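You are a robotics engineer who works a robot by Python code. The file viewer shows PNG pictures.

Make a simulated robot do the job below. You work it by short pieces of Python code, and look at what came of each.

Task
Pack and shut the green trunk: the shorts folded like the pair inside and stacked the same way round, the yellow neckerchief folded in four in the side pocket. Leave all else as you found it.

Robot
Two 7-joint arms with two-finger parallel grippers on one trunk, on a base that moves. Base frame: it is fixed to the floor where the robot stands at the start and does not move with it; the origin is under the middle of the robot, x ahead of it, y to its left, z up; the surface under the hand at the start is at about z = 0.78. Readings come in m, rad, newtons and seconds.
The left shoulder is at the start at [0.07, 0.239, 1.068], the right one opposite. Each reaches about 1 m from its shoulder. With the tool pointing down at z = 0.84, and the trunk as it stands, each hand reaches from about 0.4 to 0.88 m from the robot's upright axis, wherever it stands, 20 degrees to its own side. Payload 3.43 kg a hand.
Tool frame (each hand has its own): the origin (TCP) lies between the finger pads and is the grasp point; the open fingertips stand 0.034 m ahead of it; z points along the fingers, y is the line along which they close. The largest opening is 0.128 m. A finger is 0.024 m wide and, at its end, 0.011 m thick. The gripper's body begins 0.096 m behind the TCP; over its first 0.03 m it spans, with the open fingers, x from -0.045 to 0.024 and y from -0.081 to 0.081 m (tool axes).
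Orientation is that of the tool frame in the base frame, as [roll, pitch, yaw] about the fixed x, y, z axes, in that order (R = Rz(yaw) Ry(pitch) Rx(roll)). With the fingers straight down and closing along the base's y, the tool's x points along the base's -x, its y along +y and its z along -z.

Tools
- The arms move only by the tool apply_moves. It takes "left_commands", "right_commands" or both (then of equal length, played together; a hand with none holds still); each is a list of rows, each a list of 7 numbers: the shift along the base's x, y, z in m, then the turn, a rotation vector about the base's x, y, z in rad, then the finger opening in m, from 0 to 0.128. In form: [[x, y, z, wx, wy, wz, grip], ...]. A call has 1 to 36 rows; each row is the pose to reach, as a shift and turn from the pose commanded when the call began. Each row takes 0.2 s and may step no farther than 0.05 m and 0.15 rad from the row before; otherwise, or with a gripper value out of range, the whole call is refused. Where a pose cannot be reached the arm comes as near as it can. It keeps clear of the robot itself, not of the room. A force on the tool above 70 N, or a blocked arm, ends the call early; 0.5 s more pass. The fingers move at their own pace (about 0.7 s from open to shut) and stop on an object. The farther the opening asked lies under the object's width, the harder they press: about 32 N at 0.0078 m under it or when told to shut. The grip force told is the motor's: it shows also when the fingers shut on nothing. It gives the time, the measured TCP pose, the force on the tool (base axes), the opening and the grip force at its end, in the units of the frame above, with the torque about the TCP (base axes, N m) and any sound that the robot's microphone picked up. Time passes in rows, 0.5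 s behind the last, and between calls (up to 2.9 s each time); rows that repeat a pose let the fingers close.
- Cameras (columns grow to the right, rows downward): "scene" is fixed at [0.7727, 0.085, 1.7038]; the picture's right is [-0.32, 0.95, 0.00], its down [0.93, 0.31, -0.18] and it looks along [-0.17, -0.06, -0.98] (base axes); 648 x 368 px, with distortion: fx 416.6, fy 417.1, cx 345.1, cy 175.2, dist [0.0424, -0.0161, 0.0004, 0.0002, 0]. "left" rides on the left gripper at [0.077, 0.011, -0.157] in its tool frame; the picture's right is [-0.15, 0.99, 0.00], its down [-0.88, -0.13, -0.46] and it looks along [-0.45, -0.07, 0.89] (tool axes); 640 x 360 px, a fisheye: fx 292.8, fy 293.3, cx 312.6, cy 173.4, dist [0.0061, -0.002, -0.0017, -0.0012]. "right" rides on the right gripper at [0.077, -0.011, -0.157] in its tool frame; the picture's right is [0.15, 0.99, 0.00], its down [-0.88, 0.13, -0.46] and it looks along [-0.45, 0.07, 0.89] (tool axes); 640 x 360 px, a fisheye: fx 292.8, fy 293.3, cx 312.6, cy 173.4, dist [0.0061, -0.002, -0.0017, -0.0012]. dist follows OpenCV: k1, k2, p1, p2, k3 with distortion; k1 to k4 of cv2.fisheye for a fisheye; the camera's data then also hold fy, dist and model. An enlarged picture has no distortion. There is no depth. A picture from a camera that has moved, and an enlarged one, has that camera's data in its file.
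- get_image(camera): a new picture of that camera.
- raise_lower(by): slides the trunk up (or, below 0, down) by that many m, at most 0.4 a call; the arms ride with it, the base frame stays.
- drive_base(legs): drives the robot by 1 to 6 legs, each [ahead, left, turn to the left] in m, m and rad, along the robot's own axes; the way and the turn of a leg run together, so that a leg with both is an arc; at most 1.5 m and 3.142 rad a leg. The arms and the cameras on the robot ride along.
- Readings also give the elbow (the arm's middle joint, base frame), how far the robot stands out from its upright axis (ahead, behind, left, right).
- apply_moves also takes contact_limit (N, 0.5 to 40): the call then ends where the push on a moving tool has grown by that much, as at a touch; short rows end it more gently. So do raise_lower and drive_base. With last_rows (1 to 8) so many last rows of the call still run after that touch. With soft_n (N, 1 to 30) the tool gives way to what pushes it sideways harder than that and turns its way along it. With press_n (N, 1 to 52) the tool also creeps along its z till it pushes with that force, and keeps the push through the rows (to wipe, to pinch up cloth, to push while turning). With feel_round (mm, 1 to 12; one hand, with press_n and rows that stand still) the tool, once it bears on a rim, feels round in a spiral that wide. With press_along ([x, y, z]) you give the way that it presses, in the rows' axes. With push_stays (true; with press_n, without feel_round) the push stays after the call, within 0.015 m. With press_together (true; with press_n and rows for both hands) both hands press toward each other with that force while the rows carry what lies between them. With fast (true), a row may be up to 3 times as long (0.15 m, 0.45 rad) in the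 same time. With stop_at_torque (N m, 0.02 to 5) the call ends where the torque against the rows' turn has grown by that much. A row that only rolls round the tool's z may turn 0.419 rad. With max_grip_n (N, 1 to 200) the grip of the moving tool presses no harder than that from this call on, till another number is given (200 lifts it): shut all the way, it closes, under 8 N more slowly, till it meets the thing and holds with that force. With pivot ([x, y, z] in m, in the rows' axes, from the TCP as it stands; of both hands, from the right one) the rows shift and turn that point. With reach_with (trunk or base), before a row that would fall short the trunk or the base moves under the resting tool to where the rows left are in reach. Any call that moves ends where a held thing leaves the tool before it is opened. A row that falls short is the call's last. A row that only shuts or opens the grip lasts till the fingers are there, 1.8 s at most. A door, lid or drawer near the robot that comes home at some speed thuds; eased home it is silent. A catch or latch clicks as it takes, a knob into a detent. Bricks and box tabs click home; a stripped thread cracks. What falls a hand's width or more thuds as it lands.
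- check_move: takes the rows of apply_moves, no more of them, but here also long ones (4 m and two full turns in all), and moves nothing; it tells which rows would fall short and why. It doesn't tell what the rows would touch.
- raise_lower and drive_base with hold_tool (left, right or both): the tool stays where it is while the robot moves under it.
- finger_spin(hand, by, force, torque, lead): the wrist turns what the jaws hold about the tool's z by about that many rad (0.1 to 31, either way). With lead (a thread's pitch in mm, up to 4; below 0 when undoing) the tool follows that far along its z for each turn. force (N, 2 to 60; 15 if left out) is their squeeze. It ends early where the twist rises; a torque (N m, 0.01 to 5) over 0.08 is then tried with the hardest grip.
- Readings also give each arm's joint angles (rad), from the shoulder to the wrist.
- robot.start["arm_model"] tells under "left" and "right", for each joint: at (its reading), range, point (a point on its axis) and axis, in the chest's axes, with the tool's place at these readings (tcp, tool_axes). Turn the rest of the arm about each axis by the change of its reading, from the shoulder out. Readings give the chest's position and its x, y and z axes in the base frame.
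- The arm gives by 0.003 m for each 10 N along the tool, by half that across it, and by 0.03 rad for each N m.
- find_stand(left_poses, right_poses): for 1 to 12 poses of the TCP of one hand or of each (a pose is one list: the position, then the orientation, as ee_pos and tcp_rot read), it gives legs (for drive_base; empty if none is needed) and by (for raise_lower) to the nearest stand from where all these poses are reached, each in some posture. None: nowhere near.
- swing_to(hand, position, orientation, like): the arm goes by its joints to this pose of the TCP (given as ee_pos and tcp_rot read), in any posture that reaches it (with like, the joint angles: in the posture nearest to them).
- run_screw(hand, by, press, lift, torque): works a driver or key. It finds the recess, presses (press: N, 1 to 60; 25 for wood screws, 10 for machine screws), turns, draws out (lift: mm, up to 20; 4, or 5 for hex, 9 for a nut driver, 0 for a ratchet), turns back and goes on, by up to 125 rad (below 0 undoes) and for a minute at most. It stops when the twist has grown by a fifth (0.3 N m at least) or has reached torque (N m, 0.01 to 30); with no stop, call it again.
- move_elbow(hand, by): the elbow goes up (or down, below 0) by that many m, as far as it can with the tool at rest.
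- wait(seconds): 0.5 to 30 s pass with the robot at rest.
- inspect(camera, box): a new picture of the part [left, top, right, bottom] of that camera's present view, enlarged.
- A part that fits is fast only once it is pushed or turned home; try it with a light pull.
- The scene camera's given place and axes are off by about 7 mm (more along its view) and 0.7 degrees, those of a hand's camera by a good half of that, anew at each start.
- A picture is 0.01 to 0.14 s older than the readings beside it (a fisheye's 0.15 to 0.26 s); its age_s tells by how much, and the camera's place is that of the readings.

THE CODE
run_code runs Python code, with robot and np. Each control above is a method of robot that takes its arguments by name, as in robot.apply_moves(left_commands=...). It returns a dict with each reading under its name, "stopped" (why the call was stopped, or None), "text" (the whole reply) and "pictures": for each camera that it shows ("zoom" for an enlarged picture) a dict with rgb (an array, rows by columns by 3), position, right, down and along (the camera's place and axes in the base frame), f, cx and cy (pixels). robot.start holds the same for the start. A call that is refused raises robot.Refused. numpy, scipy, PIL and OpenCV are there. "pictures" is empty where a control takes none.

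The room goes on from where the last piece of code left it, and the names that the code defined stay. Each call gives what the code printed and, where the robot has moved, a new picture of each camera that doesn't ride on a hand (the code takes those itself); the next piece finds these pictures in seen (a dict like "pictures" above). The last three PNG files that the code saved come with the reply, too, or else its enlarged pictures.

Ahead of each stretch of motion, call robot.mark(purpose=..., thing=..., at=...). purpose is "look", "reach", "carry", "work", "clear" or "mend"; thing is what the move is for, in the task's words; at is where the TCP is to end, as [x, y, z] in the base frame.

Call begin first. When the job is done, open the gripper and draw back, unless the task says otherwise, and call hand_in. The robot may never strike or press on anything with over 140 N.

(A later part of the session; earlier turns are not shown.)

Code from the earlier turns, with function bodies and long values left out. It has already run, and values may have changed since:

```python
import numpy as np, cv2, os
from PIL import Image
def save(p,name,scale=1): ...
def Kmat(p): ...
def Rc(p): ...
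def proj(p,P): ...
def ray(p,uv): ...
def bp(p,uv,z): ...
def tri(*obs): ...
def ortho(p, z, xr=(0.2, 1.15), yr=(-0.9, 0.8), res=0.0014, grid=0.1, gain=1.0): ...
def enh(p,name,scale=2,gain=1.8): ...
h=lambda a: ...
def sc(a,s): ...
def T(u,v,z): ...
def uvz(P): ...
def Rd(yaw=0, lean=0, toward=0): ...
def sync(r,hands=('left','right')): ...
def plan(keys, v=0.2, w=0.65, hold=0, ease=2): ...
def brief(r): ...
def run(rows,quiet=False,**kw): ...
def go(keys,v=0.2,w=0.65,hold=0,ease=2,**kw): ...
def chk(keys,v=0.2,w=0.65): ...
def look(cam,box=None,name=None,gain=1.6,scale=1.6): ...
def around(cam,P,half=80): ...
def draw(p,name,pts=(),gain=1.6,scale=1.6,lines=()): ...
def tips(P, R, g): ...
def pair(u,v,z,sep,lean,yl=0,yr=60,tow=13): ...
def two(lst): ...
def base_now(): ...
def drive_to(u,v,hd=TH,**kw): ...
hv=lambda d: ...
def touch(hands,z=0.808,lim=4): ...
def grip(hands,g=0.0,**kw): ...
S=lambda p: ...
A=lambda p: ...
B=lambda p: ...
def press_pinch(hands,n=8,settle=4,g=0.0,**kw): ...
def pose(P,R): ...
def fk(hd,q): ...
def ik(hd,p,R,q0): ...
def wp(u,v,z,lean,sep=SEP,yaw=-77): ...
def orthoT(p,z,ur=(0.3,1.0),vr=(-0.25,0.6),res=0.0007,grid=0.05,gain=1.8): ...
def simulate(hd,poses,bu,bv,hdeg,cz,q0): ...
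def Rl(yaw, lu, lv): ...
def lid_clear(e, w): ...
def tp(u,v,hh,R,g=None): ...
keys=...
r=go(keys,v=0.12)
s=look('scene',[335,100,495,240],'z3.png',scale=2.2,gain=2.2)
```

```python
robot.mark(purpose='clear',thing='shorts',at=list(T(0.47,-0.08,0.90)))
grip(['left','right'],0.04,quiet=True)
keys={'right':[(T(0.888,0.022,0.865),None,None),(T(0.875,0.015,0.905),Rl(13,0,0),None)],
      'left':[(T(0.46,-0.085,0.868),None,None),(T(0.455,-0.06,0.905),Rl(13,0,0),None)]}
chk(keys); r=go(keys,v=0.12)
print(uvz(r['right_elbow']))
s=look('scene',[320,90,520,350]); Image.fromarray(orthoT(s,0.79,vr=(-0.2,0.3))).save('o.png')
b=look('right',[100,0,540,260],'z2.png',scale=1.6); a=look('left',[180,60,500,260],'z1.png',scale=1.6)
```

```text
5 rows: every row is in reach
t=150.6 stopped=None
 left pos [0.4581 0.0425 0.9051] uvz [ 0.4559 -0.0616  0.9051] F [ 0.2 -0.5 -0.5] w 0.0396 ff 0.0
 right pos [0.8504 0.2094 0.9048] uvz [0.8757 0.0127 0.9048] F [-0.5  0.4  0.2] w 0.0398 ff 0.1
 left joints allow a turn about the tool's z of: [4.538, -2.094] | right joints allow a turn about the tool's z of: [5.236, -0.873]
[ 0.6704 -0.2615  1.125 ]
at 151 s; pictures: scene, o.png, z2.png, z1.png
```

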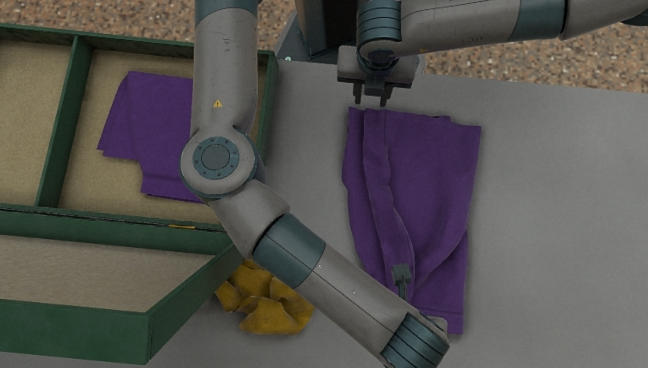

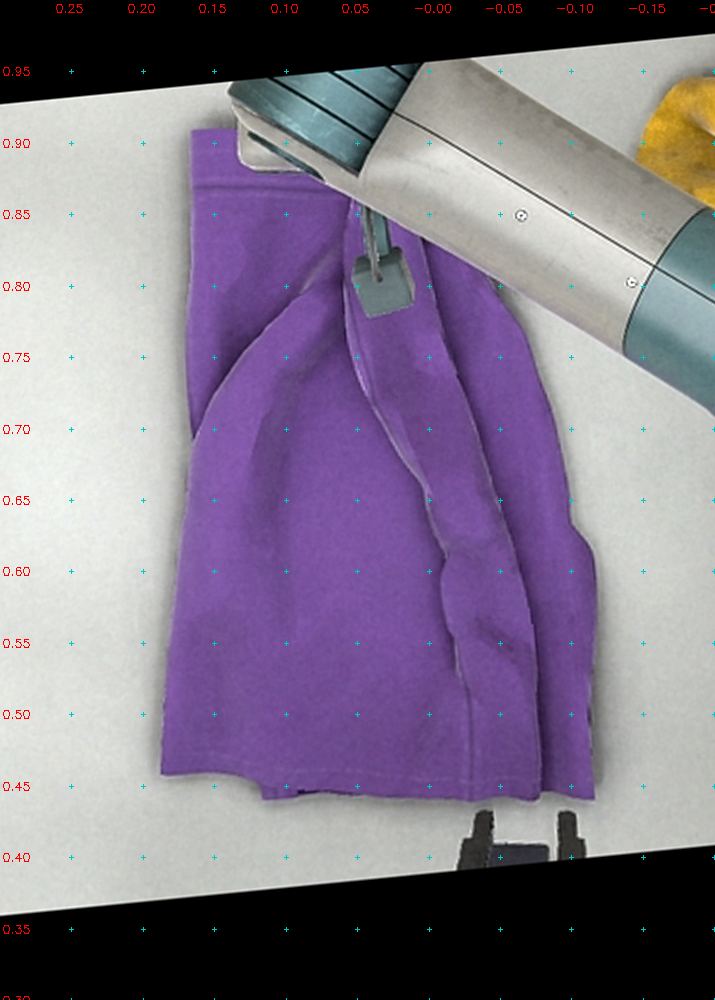

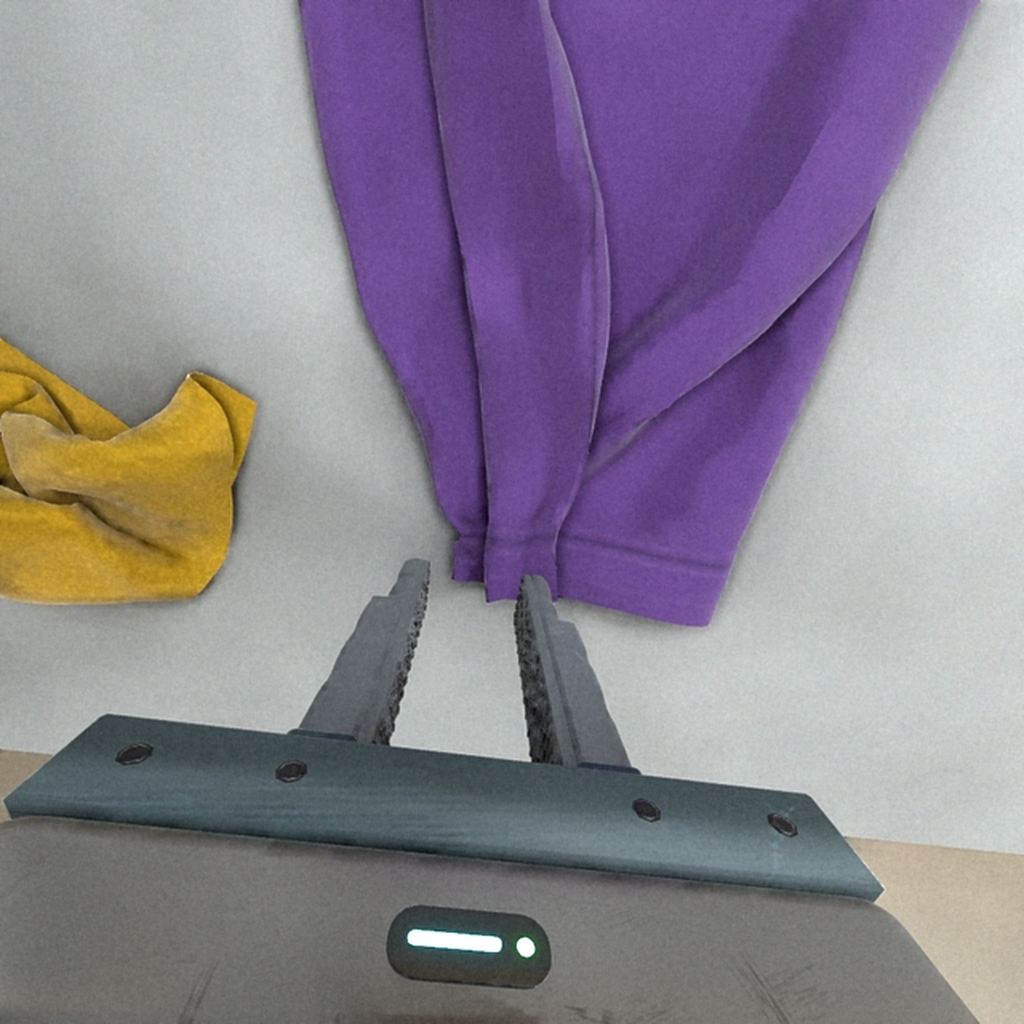

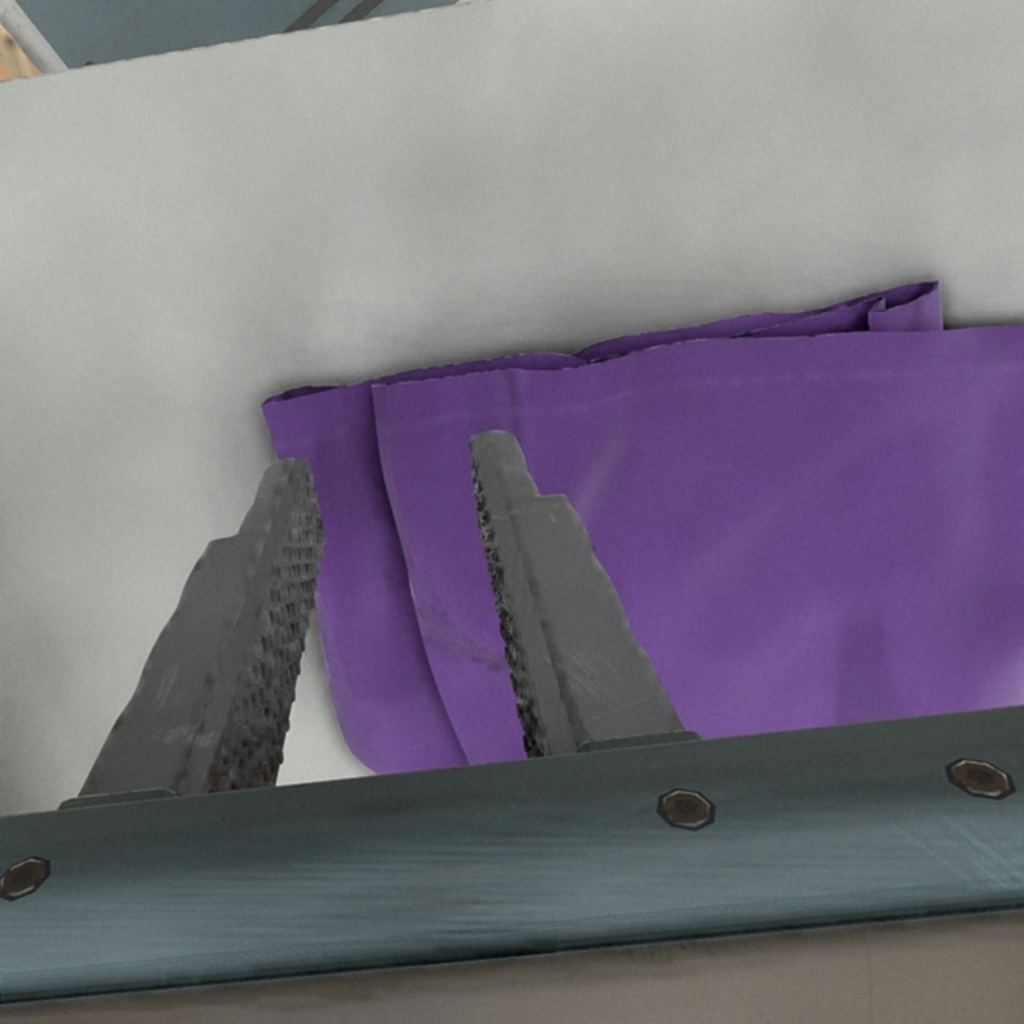

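```python
curve=np.array([(548,0),(552,30),(575,100),(595,175),(607,260),(606,360),(590,460),(560,525),(555,595)],float)
cd=np.array([np.interp(np.linspace(0,8,400),np.arange(9),curve[:,i]) for i in (0,1)]).T
for u,v in ((0.82,0.058),(0.783,0.0585),(0.73,0.047),(0.692,0.0235)):
    px=proj(s,T(u,v,0.79)); best=min((np.min(np.linalg.norm(cd-((proj(b,bp(s,px,z))+0.5)*1.6-0.5),axis=1)),z) for z in np.arange(0.78,0.85,0.001))
    print(u,v,best,uvz(bp(s,px,best[1])))
print('left cam seam',uvz(bp(a,sc((512,372),1.6),0.79)),uvz(bp(a,sc((520,450),1.6),0.79)),'edge',uvz(bp(a,sc((372,385),1.6),0.79)),'bottom corner',uvz(bp(a,sc((263,405),1.6),0.785)))
s2=look('scene',[340,105,440,250],'z3.png',scale=2.2,gain=2.2)
b2=look('right',around('right',T(0.7,0.02,0.8),110),'z2.png',scale=1.6,gain=2.0)
```

```text
0.82 0.058 (np.float64(6.5318818341918865), np.float64(0.8490000000000001)) [0.8169 0.0484 0.849 ]
0.783 0.0585 (np.float64(0.5807075145889369), np.float64(0.8460000000000001)) [0.7824 0.0494 0.846 ]
0.73 0.047 (np.float64(0.09561270633313763), np.float64(0.805)) [0.7307 0.0448 0.805 ]
0.692 0.0235 (np.float64(0.33616971618703123), np.float64(0.8160000000000001)) [0.6943 0.0203 0.816 ]
left cam seam [ 0.4491 -0.0225  0.79  ] [ 0.4778 -0.0221  0.79  ] edge [ 0.4463 -0.0712  0.79  ] bottom corner [ 0.4488 -0.1115  0.785 ]
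at 151 s; pictures: z3.png, z2.png
```

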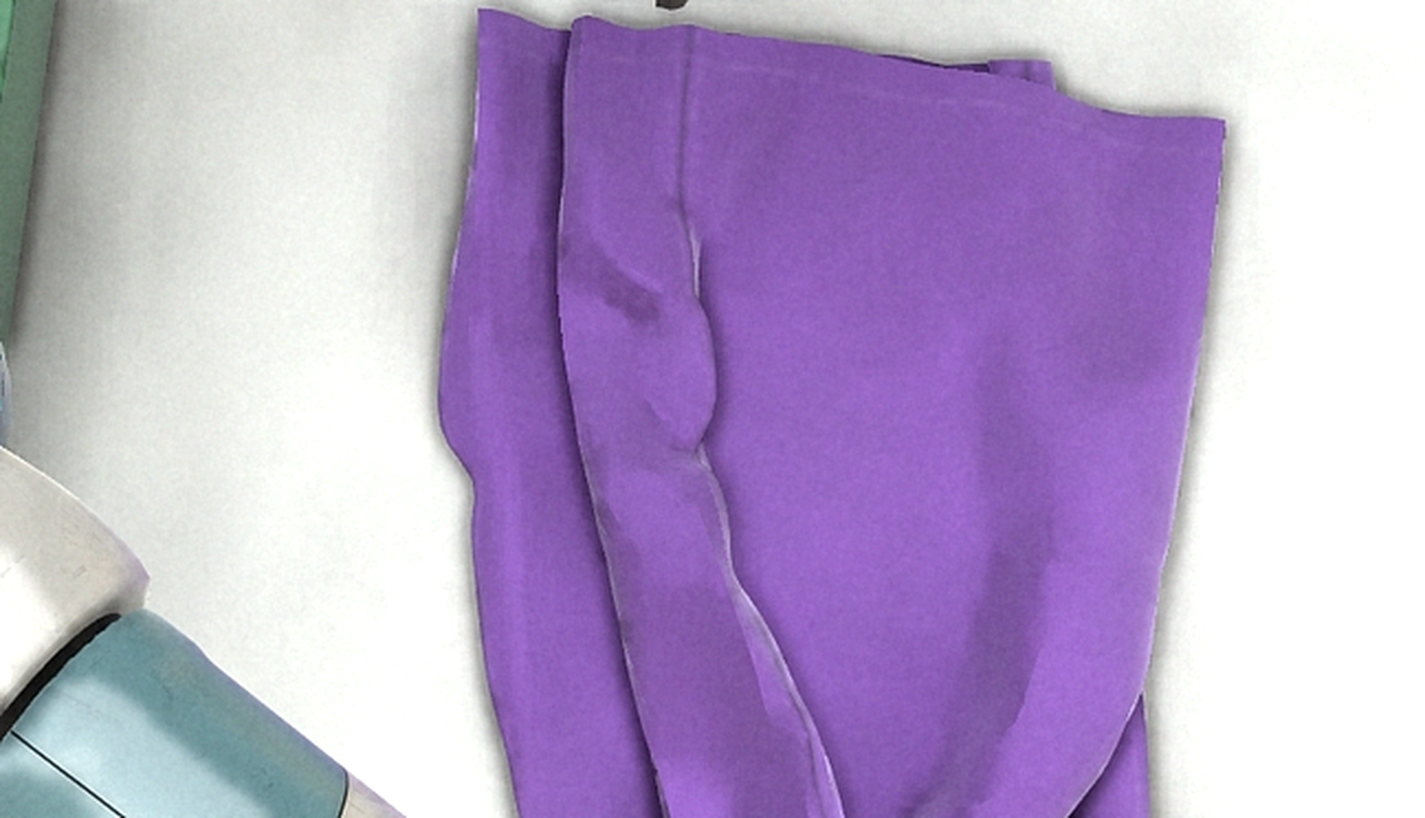

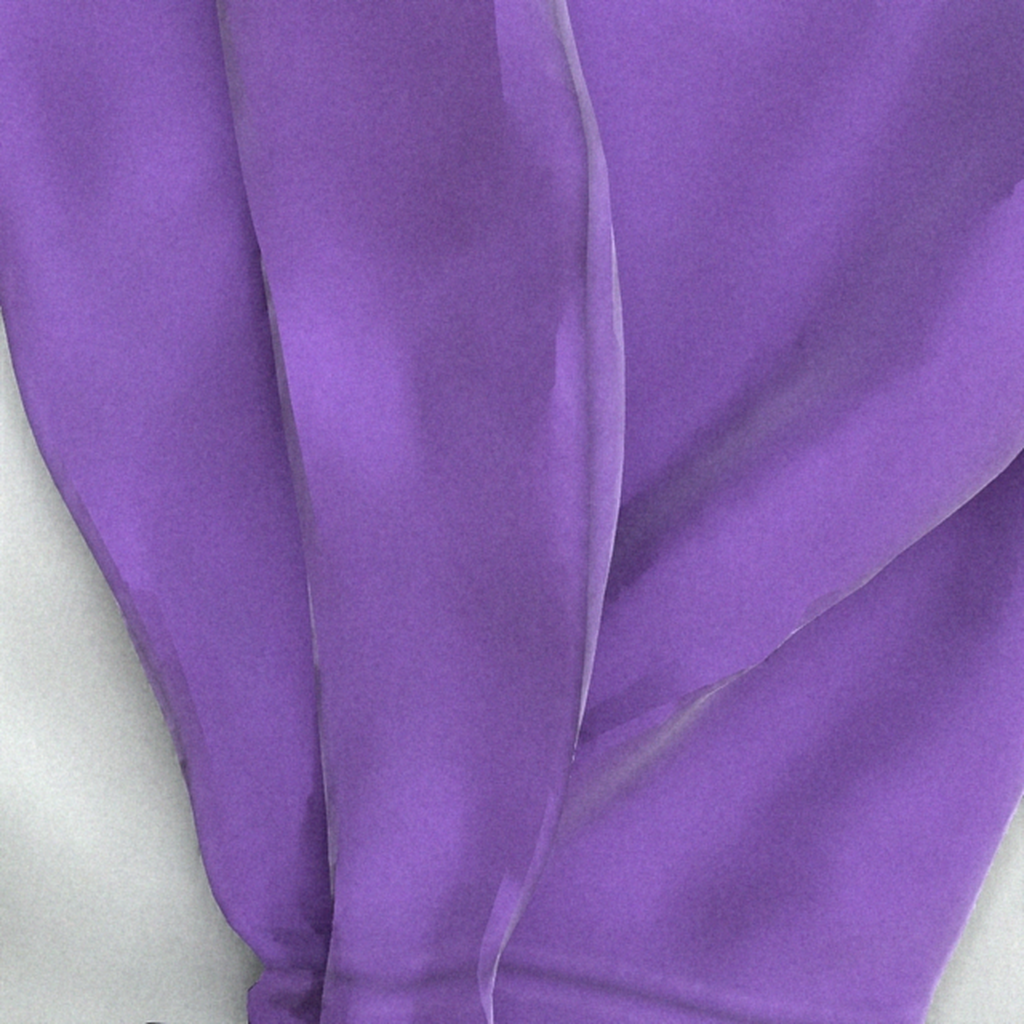

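```python
robot.mark(purpose='mend',thing='shorts',at=list(T(0.525,-0.022,0.825)))
keys={'right':[(T(0.80,0.04,0.895),Rl(16,0,0),None),(T(0.765,0.044,0.865),Rl(19,0,0),0.04)],
      'left':[(T(0.50,-0.03,0.89),None,None),(T(0.525,-0.022,0.865),Rl(16,0,0),0.04)]}
chk(keys); r=go(keys,v=0.12,quiet=True)
a=look('left',around('left',T(0.525,-0.022,0.795),100)); b=look('right',around('right',T(0.765,0.044,0.8),100))
draw(a,'z1.png',lines=tips(T(0.525,-0.022,0.826),Rd(16),0.04),gain=2)
draw(b,'z2.png',lines=tips(T(0.765,0.044,0.84),Rd(19),0.04),gain=2)
print(uvz(r['right_elbow']))
```

```text
6 rows: every row is in reach
[ 0.6745 -0.2881  1.115 ]
at 153 s; pictures: scene, z1.png, z2.png
```

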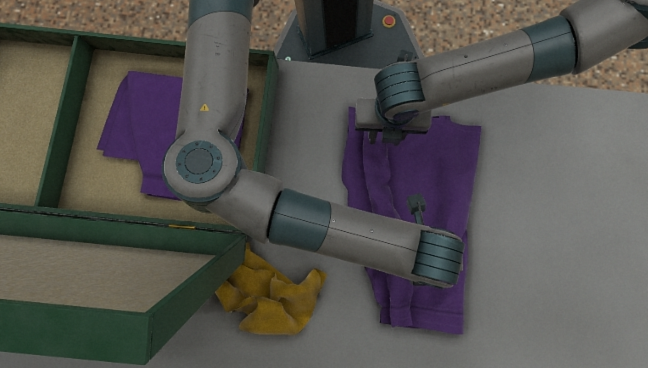

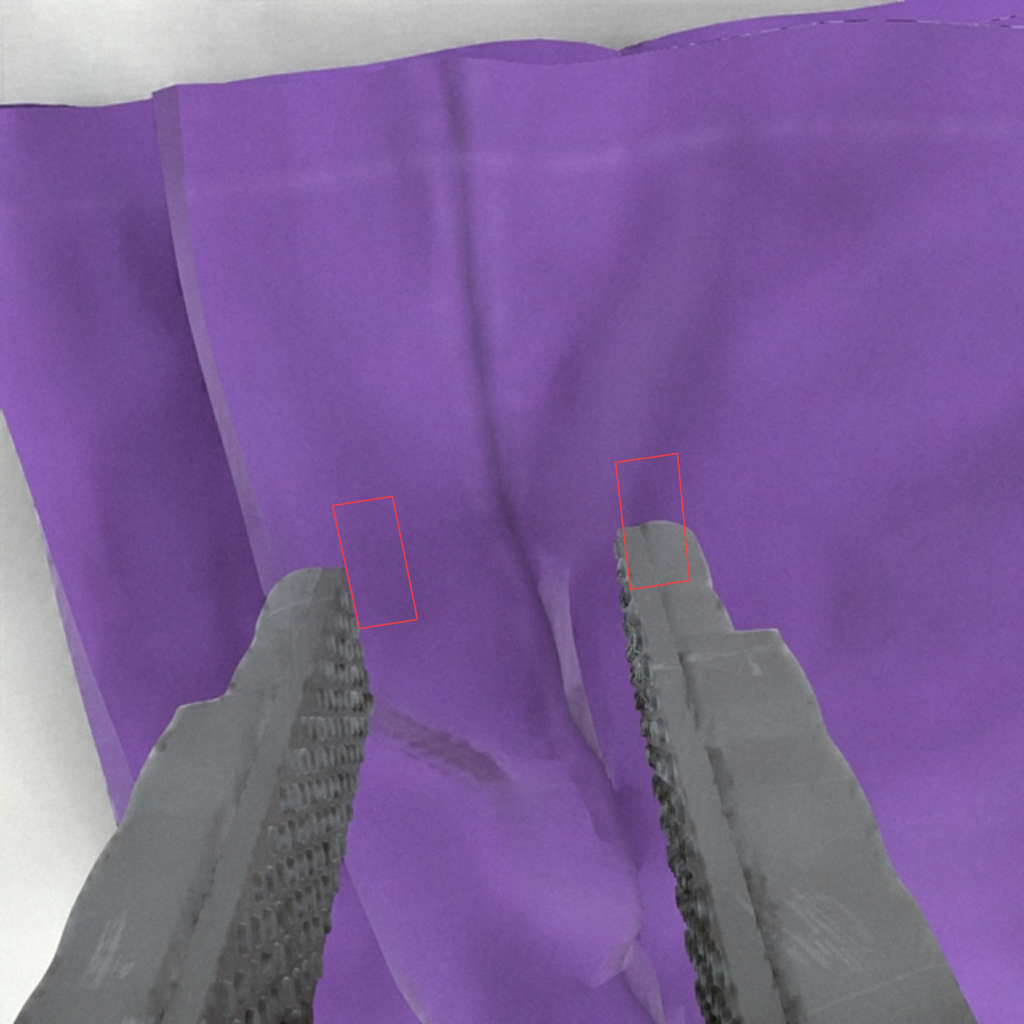

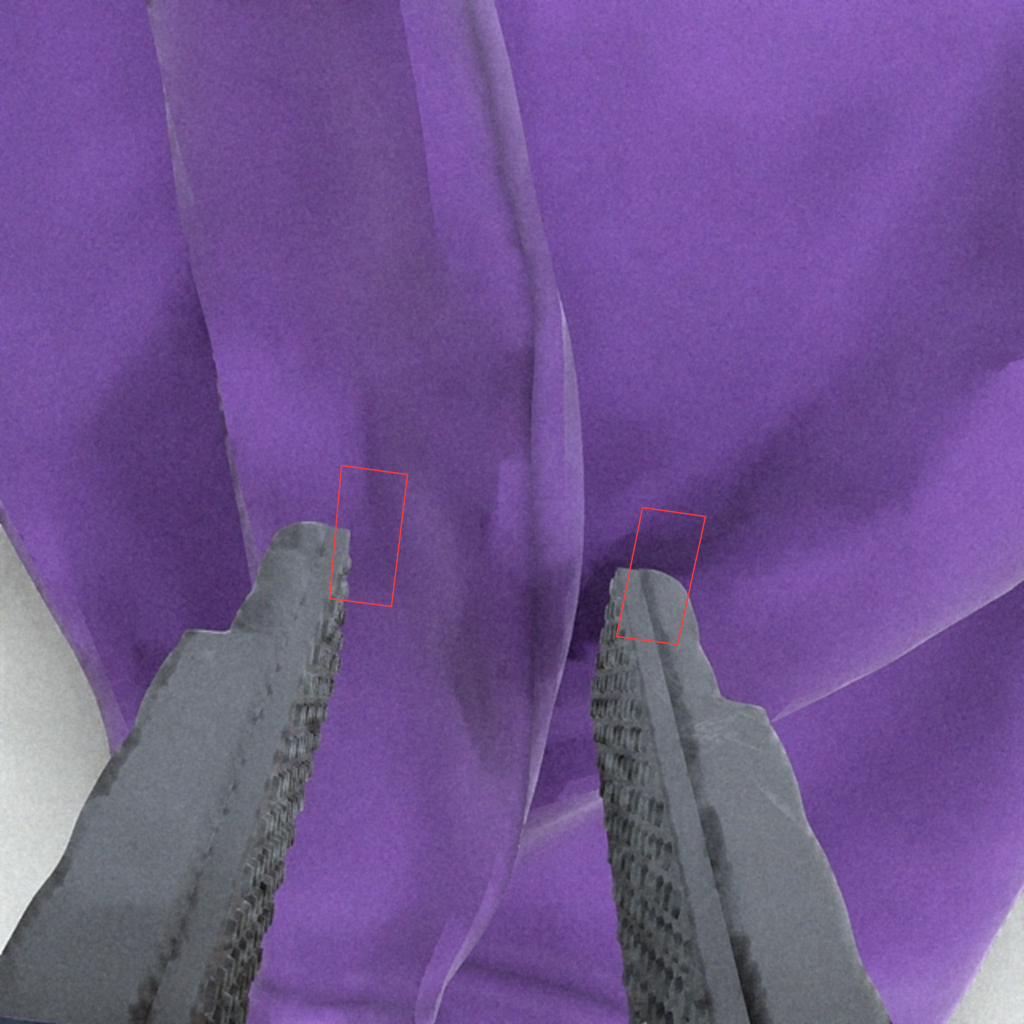

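```python
r=go({'right':[(T(0.762,0.045,0.832),None,None)],'left':[(T(0.527,-0.022,0.829),None,None)]},v=0.08)
r=grip(['right'],quiet=True)
r=press_pinch(['left'],5,5)
a=look('left',around('left',T(0.525,-0.022,0.795),110),'z1.png',gain=2); b=look('right',around('right',T(0.765,0.044,0.8),110),'z2.png',gain=2)
```

```text
t=154.4 stopped=None
 left pos [0.5194 0.0952 0.8293] uvz [ 0.5275 -0.0241  0.8293] F [0.6 0.  0.3] w 0.0396 ff 0.1
 right pos [0.7329 0.2136 0.8319] uvz [0.7622 0.0433 0.8319] F [0.2 0.2 0.4] w 0.0398 ff 0.1
 left joints allow a turn about the tool's z of: [4.363, -2.094] | right joints allow a turn about the tool's z of: [4.887, -1.047]
 resync left off [ 0.0009 -0.0013 -0.0101]
t=166.0 stopped=None
 left pos [0.5193 0.0958 0.8189] uvz [ 0.5275 -0.0235  0.8189] F [-0.9  1.2  5. ] w 0.0026 ff 8.5
 right pos [0.7329 0.2133 0.8323] uvz [0.7621 0.043  0.8323] F [-0.8 -0.4  0.8] w 0.0028 ff 10.6
 left joints allow a turn about the tool's z of: [4.363, -2.094]
at 166 s; pictures: scene, z1.png, z2.png
```

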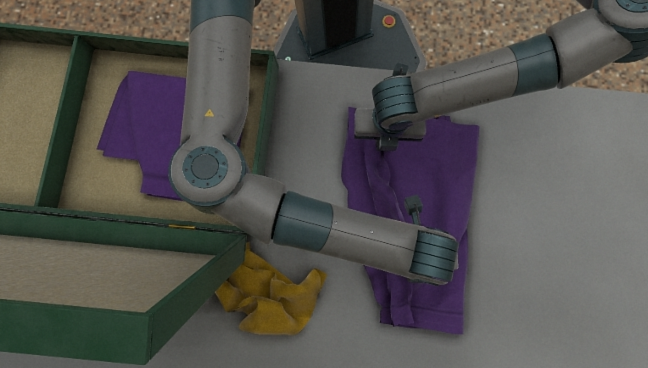

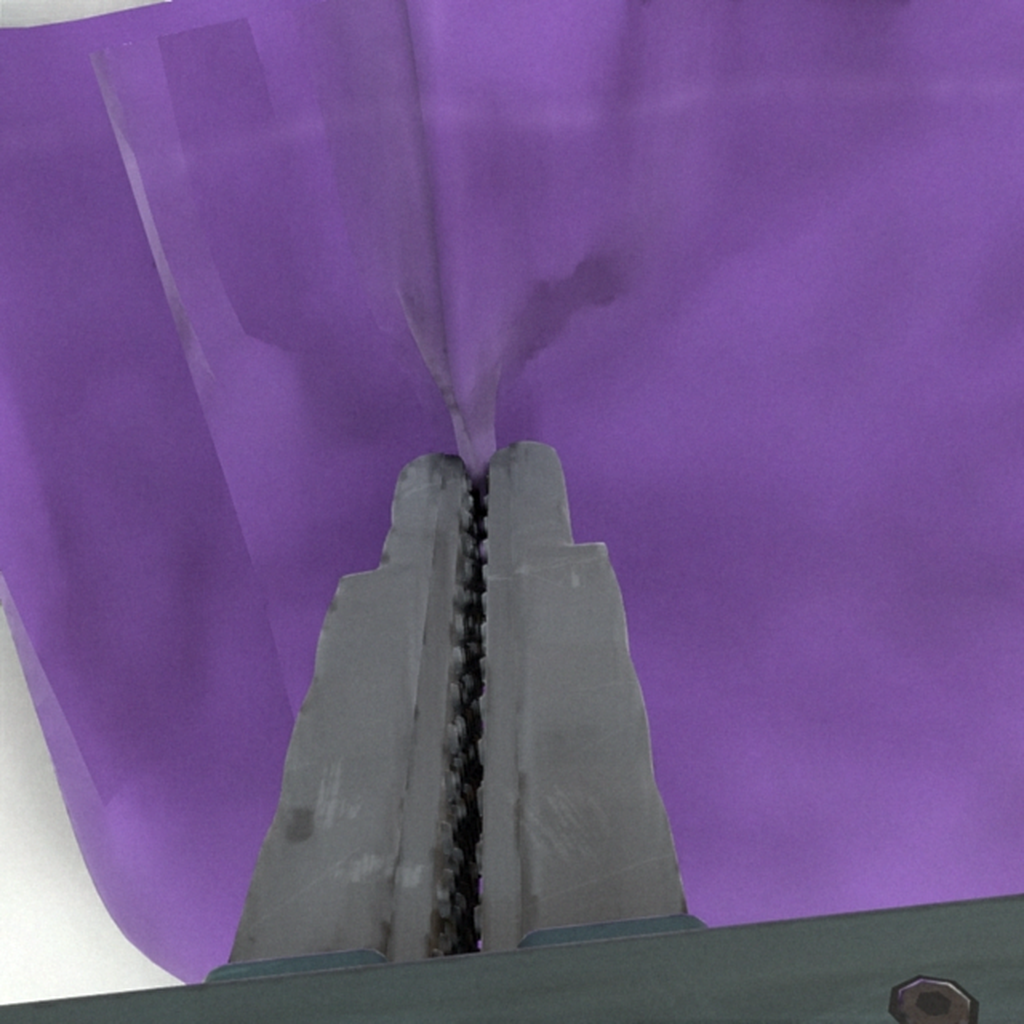

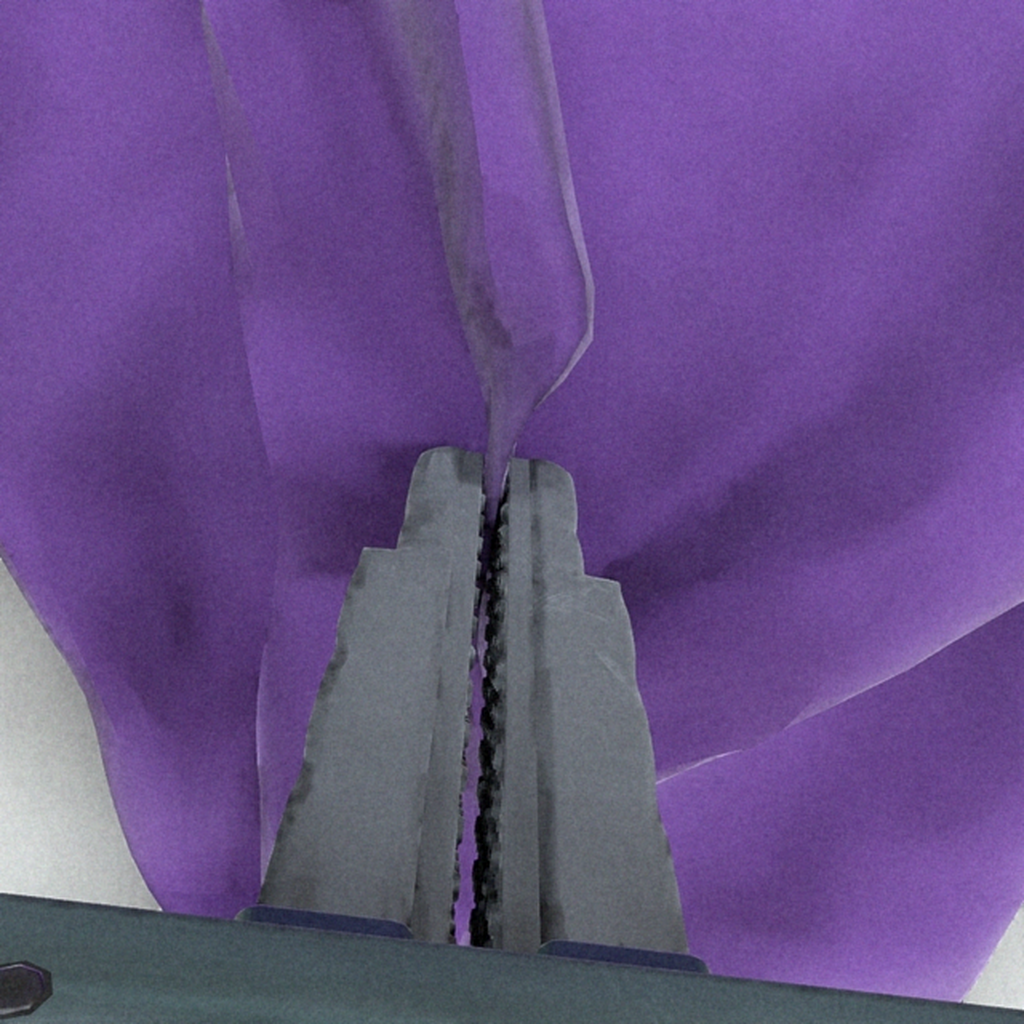

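```python
robot.mark(purpose='work',thing='shorts',at=list(T(0.527,-0.09,0.83)))
keys={'right':[tp(0.762,0.05,0.06,Rl(19,4,0)),tp(0.765,0.06,0.125,Rl(19,8,5))],
      'left':[tp(0.527,-0.015,0.055,Rl(16,0,0)),tp(0.524,0.005,0.125,Rl(16,0,5))]}
chk(keys,v=0.1); r=go(keys,v=0.1)
print(uvz(r['right_elbow']))
s=look('scene',[320,90,520,350]); Image.fromarray(orthoT(s,0.79,vr=(-0.2,0.3))).save('o.png')
b=look('right',[0,0,640,360],'z2.png',scale=1.6); a=look('left',[120,20,520,280],'z1.png',scale=1.6)
```

```text
9 rows: every row is in reach
t=168.5 stopped=None
 left pos [0.5104 0.1197 0.9403] uvz [0.5242 0.0018 0.9403] F [ 0.5  0.1 -0.9] w 0.0026 ff 8.5
 right pos [0.729  0.2248 0.9416] uvz [0.7609 0.055  0.9416] F [-0.3 -0.2 -1.2] w 0.0028 ff 10.7
 left joints allow a turn about the tool's z of: [4.363, -2.269] | right joints allow a turn about the tool's z of: [4.712, -1.222]
[ 0.6686 -0.3001  1.154 ]
at 169 s; pictures: scene, o.png, z2.png, z1.png
```

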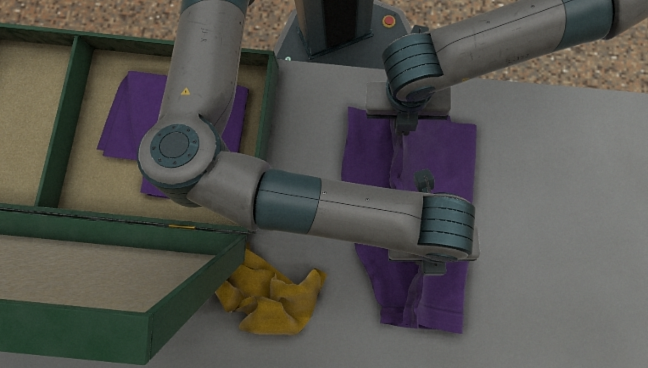

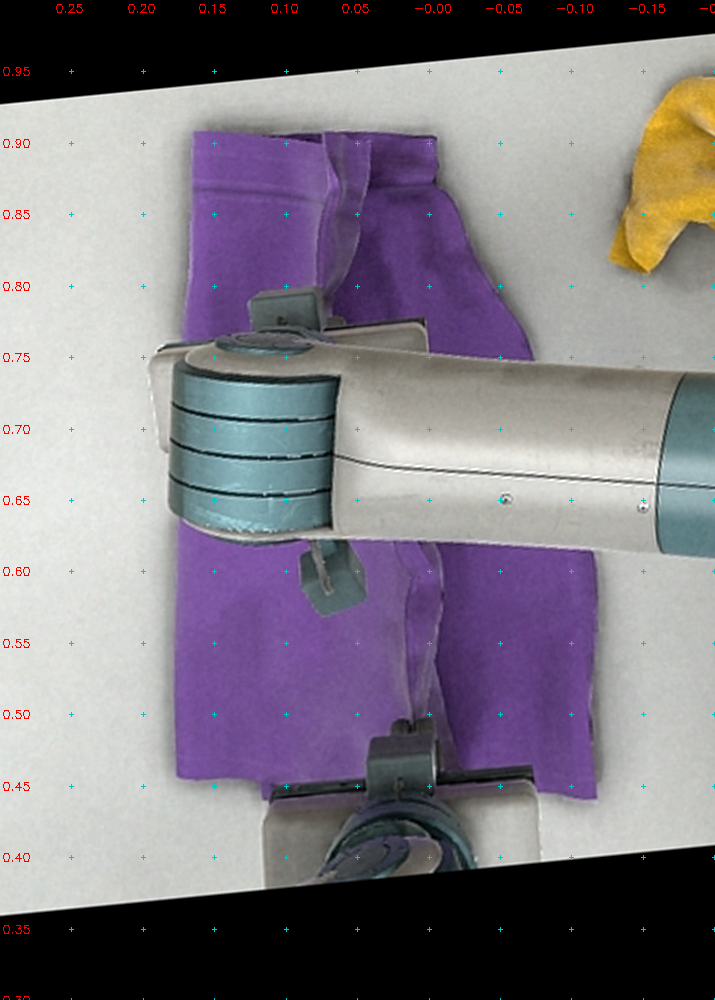

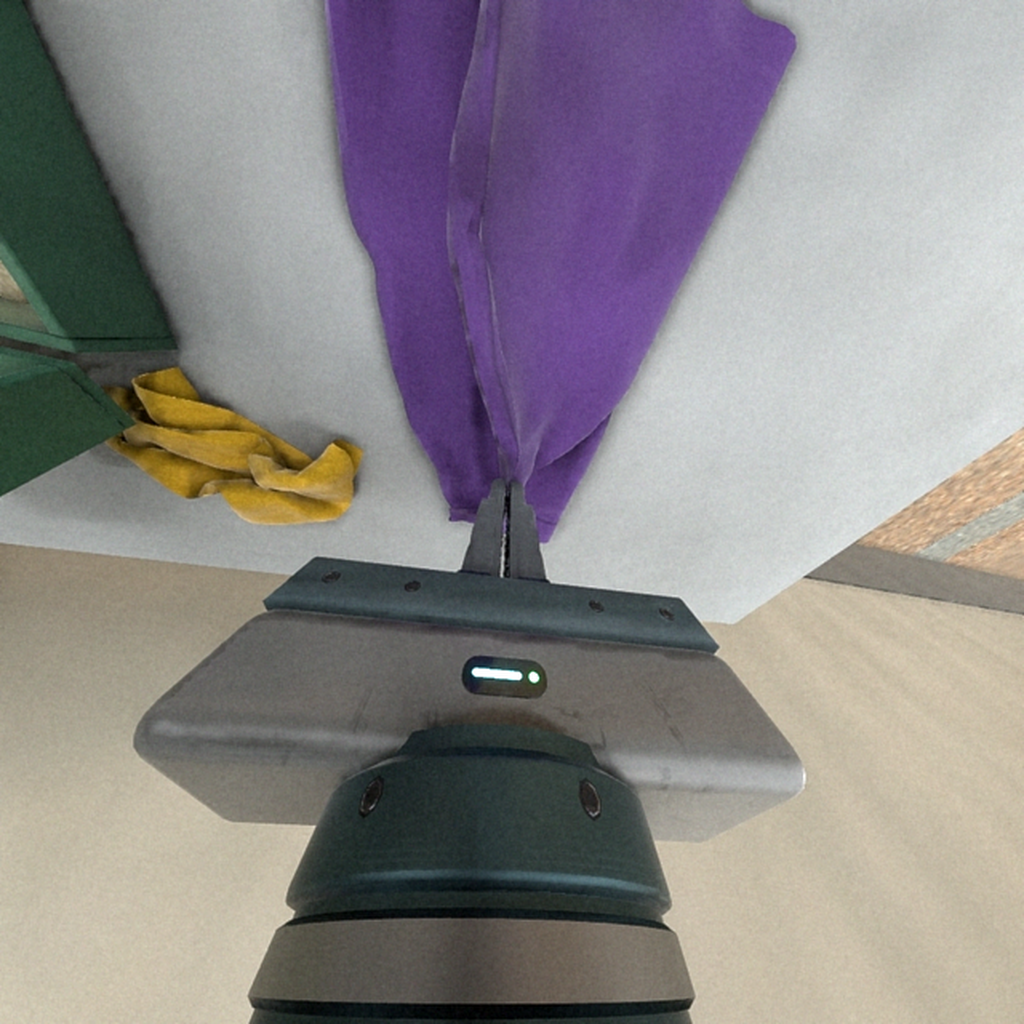

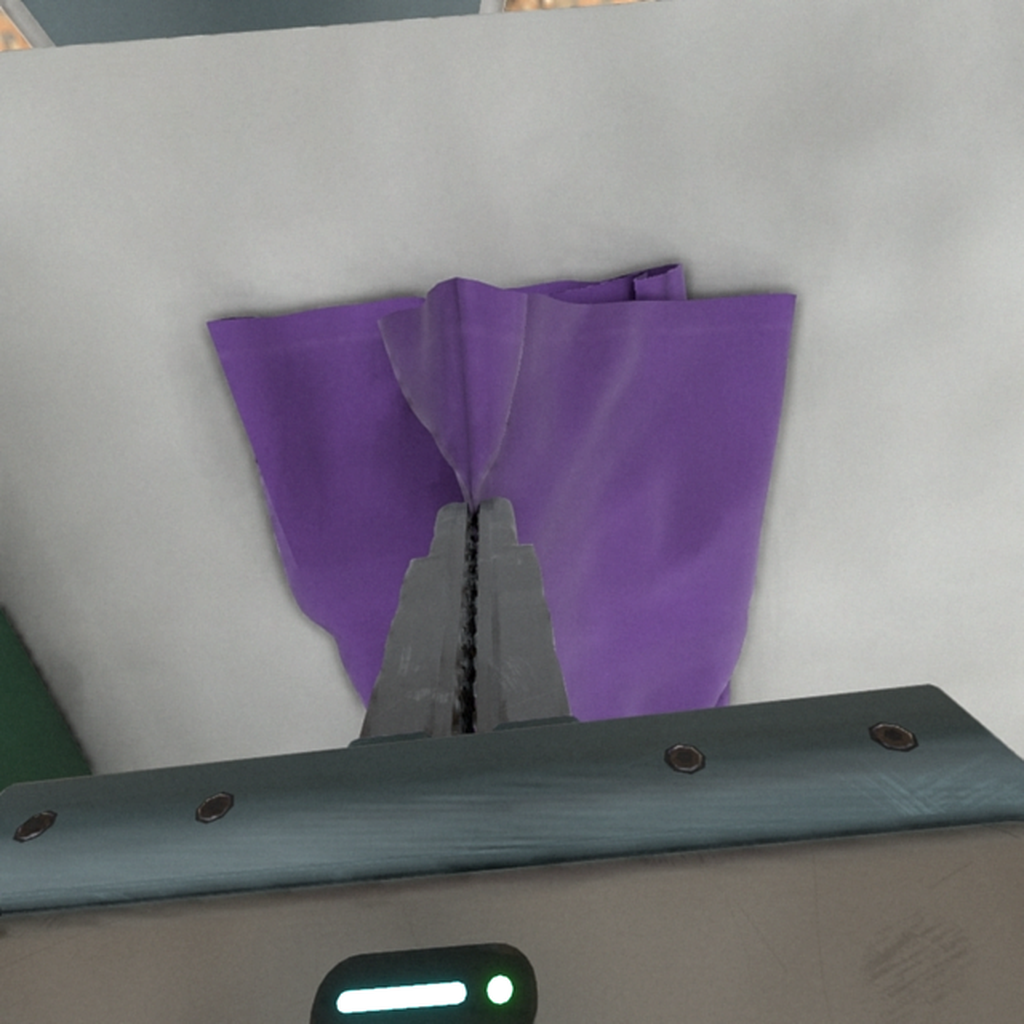

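```python
keys={'right':[tp(0.765,0.055,0.155,Rl(19,10,5)),tp(0.766,-0.005,0.10,Rl(24,12,10)),tp(0.766,-0.05,0.02,Rl(28,12,14))],
      'left':[tp(0.522,0.01,0.19,Rl(14,0,5)),tp(0.52,-0.06,0.115,Rl(13,-3,10)),tp(0.519,-0.096,0.02,Rl(13,-5,14))]}
chk(keys,v=0.1)
for hd in ('right',):
    for o in simulate(hd,[k[:2] for k in keys[hd]],*uvz(np.r_[base_now()[:2],0])[:2],np.degrees(base_now()[2])-13,r['chest position'][2],r[hd+'_joint angles']): print('  ',hd,'err %.3f margin %.2f'%o[:2],'elbow',o[2].round(2),'wrist',o[3].round(2),'lid %.2f'%lid_clear(o[2],o[3]))
```

```text
16 rows: every row is in reach
   right err 0.000 margin 0.44 elbow [ 0.66 -0.3   1.16] wrist [0.72 0.03 1.2 ] lid 0.16
   right err 0.000 margin 0.58 elbow [ 0.67 -0.39  1.12] wrist [ 0.71 -0.05  1.14] lid 0.14
   right err 0.000 margin 0.63 elbow [ 0.66 -0.45  1.08] wrist [ 0.71 -0.11  1.06] lid 0.12
at 169 s; pictures: scene
```

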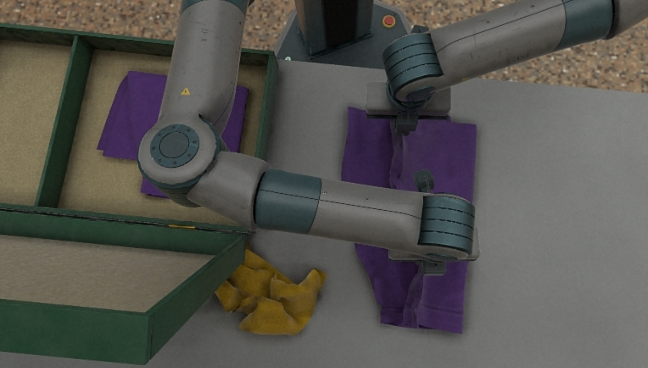

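```python
r=go(keys,v=0.1)
print(uvz(r['right_elbow']))
s=look('scene',[320,90,520,350]); Image.fromarray(orthoT(s,0.79,vr=(-0.2,0.3))).save('o.png')
b=look('right',[0,0,640,360],'z2.png',scale=1.6); a=look('left',[120,20,560,280],'z1.png',scale=1.6)
```

```text
t=172.4 stopped=None
 left pos [0.5323 0.0158 0.8345] uvz [ 0.5222 -0.1043  0.8345] F [ 0.  -0.3  0.9] w 0.0026 ff 8.8
 right pos [0.7533 0.1132 0.8354] uvz [ 0.7595 -0.0592  0.8354] F [-0.8 -0.3  0.3] w 0.0028 ff 10.7
 left joints allow a turn about the tool's z of: [4.363, -1.571] | right joints allow a turn about the tool's z of: [4.887, -1.047]
[ 0.6587 -0.4497  1.087 ]
at 172 s; pictures: scene, o.png, z2.png, z1.png
```

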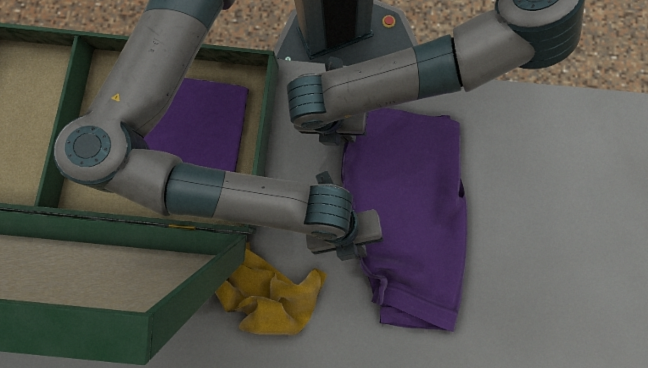

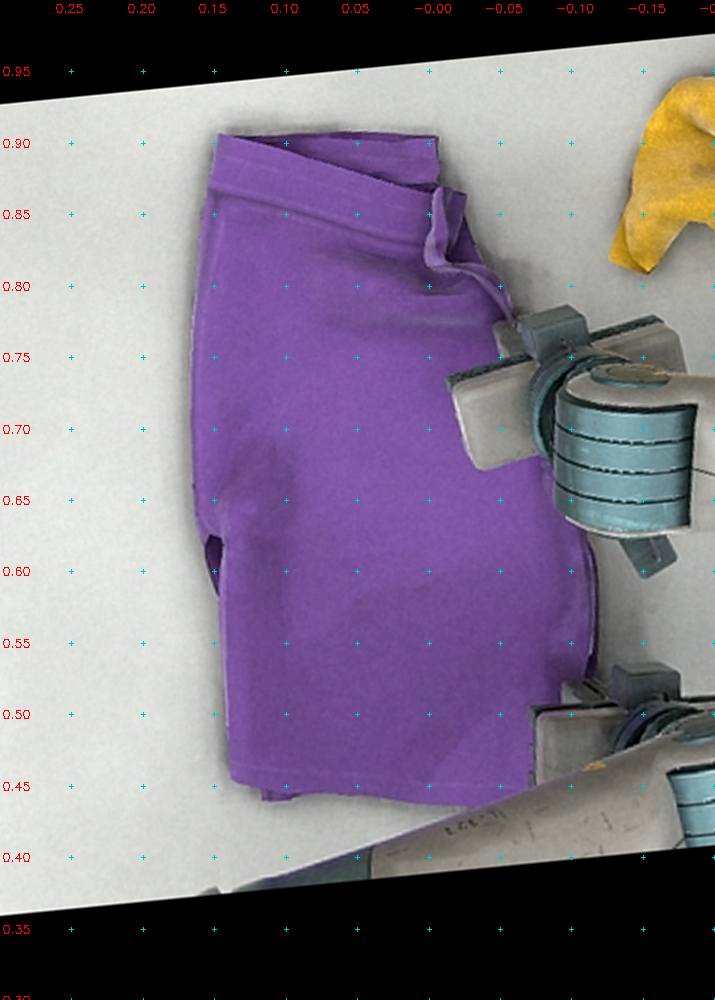

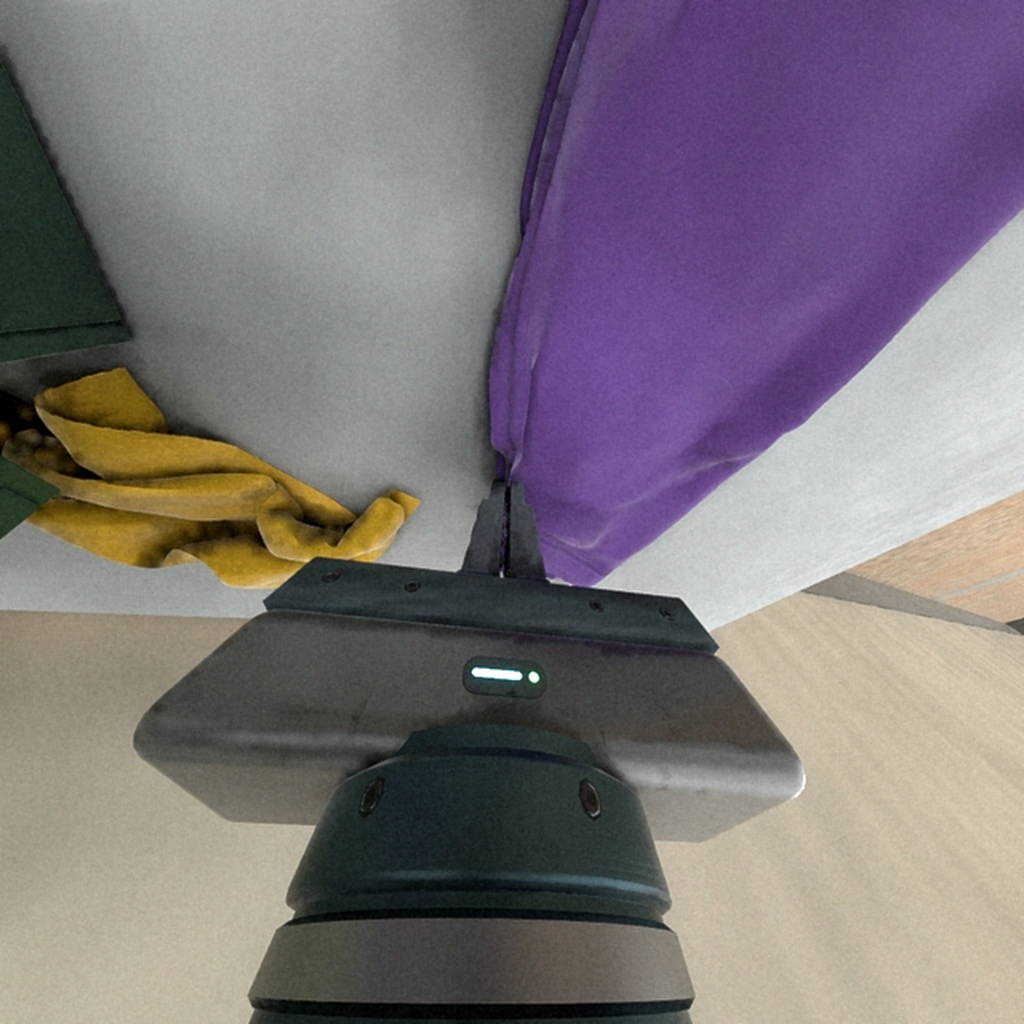

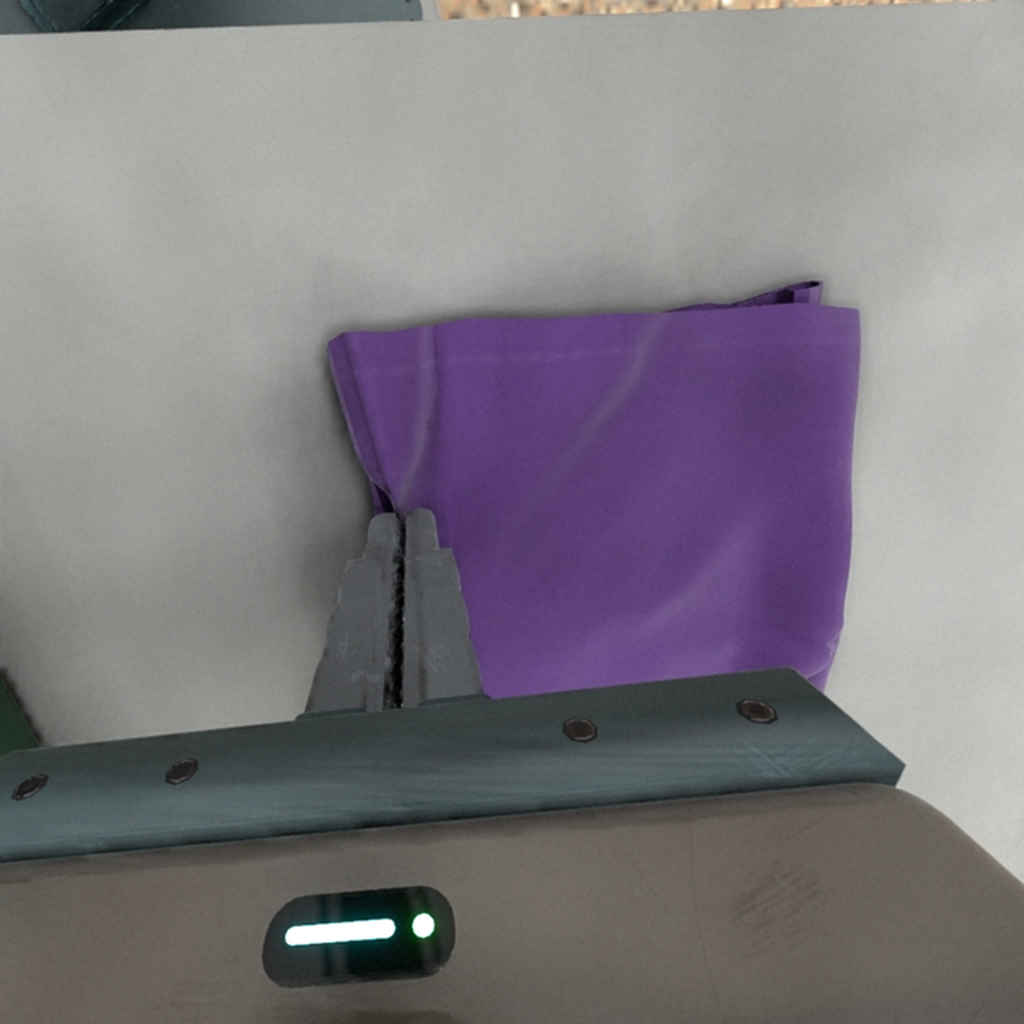

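```python
robot.mark(purpose='clear',thing='shorts',at=list(T(0.50,-0.11,0.89)))
grip(['left','right'],0.03,quiet=True)
keys={'right':[(T(0.762,-0.075,0.865),None,None),(T(0.80,-0.05,0.905),Rl(20,5,5),None),(T(0.855,-0.01,0.895),Rl(5,0,0),0.04)],
      'left':[(T(0.52,-0.12,0.865),None,None),(T(0.50,-0.02,0.92),Rl(5,0,5),None),(T(0.47,0.14,0.93),Rl(-15,0,0),0.05)]}
chk(keys); robot.mark(purpose='reach',thing='shorts',at=list(T(0.855,-0.01,0.83))); r=go(keys,v=0.15)
print(uvz(r['right_elbow']))
s=look('scene',[320,90,520,350]); Image.fromarray(orthoT(s,0.79,vr=(-0.2,0.3))).save('o.png')
b=look('right',around('right',T(0.85,0.03,0.79),130),'z2.png',gain=2)
```

```text
10 rows: every row is in reach
t=177.0 stopped=None
 left pos [0.4266 0.2418 0.9282] uvz [0.4701 0.1396 0.9282] F [ 0.  -0.6  0.1] w 0.0488 ff 0.1
 right pos [0.8362 0.1808 0.8948] uvz [ 0.8554 -0.0119  0.8948] F [-0.8 -0.1 -0.1] w 0.0392 ff 0.0
 left joints allow a turn about the tool's z of: [3.665, -2.967] | right joints allow a turn about the tool's z of: [4.887, -1.047]
[ 0.6743 -0.3024  1.126 ]
at 177 s; pictures: scene, o.png, z2.png
```

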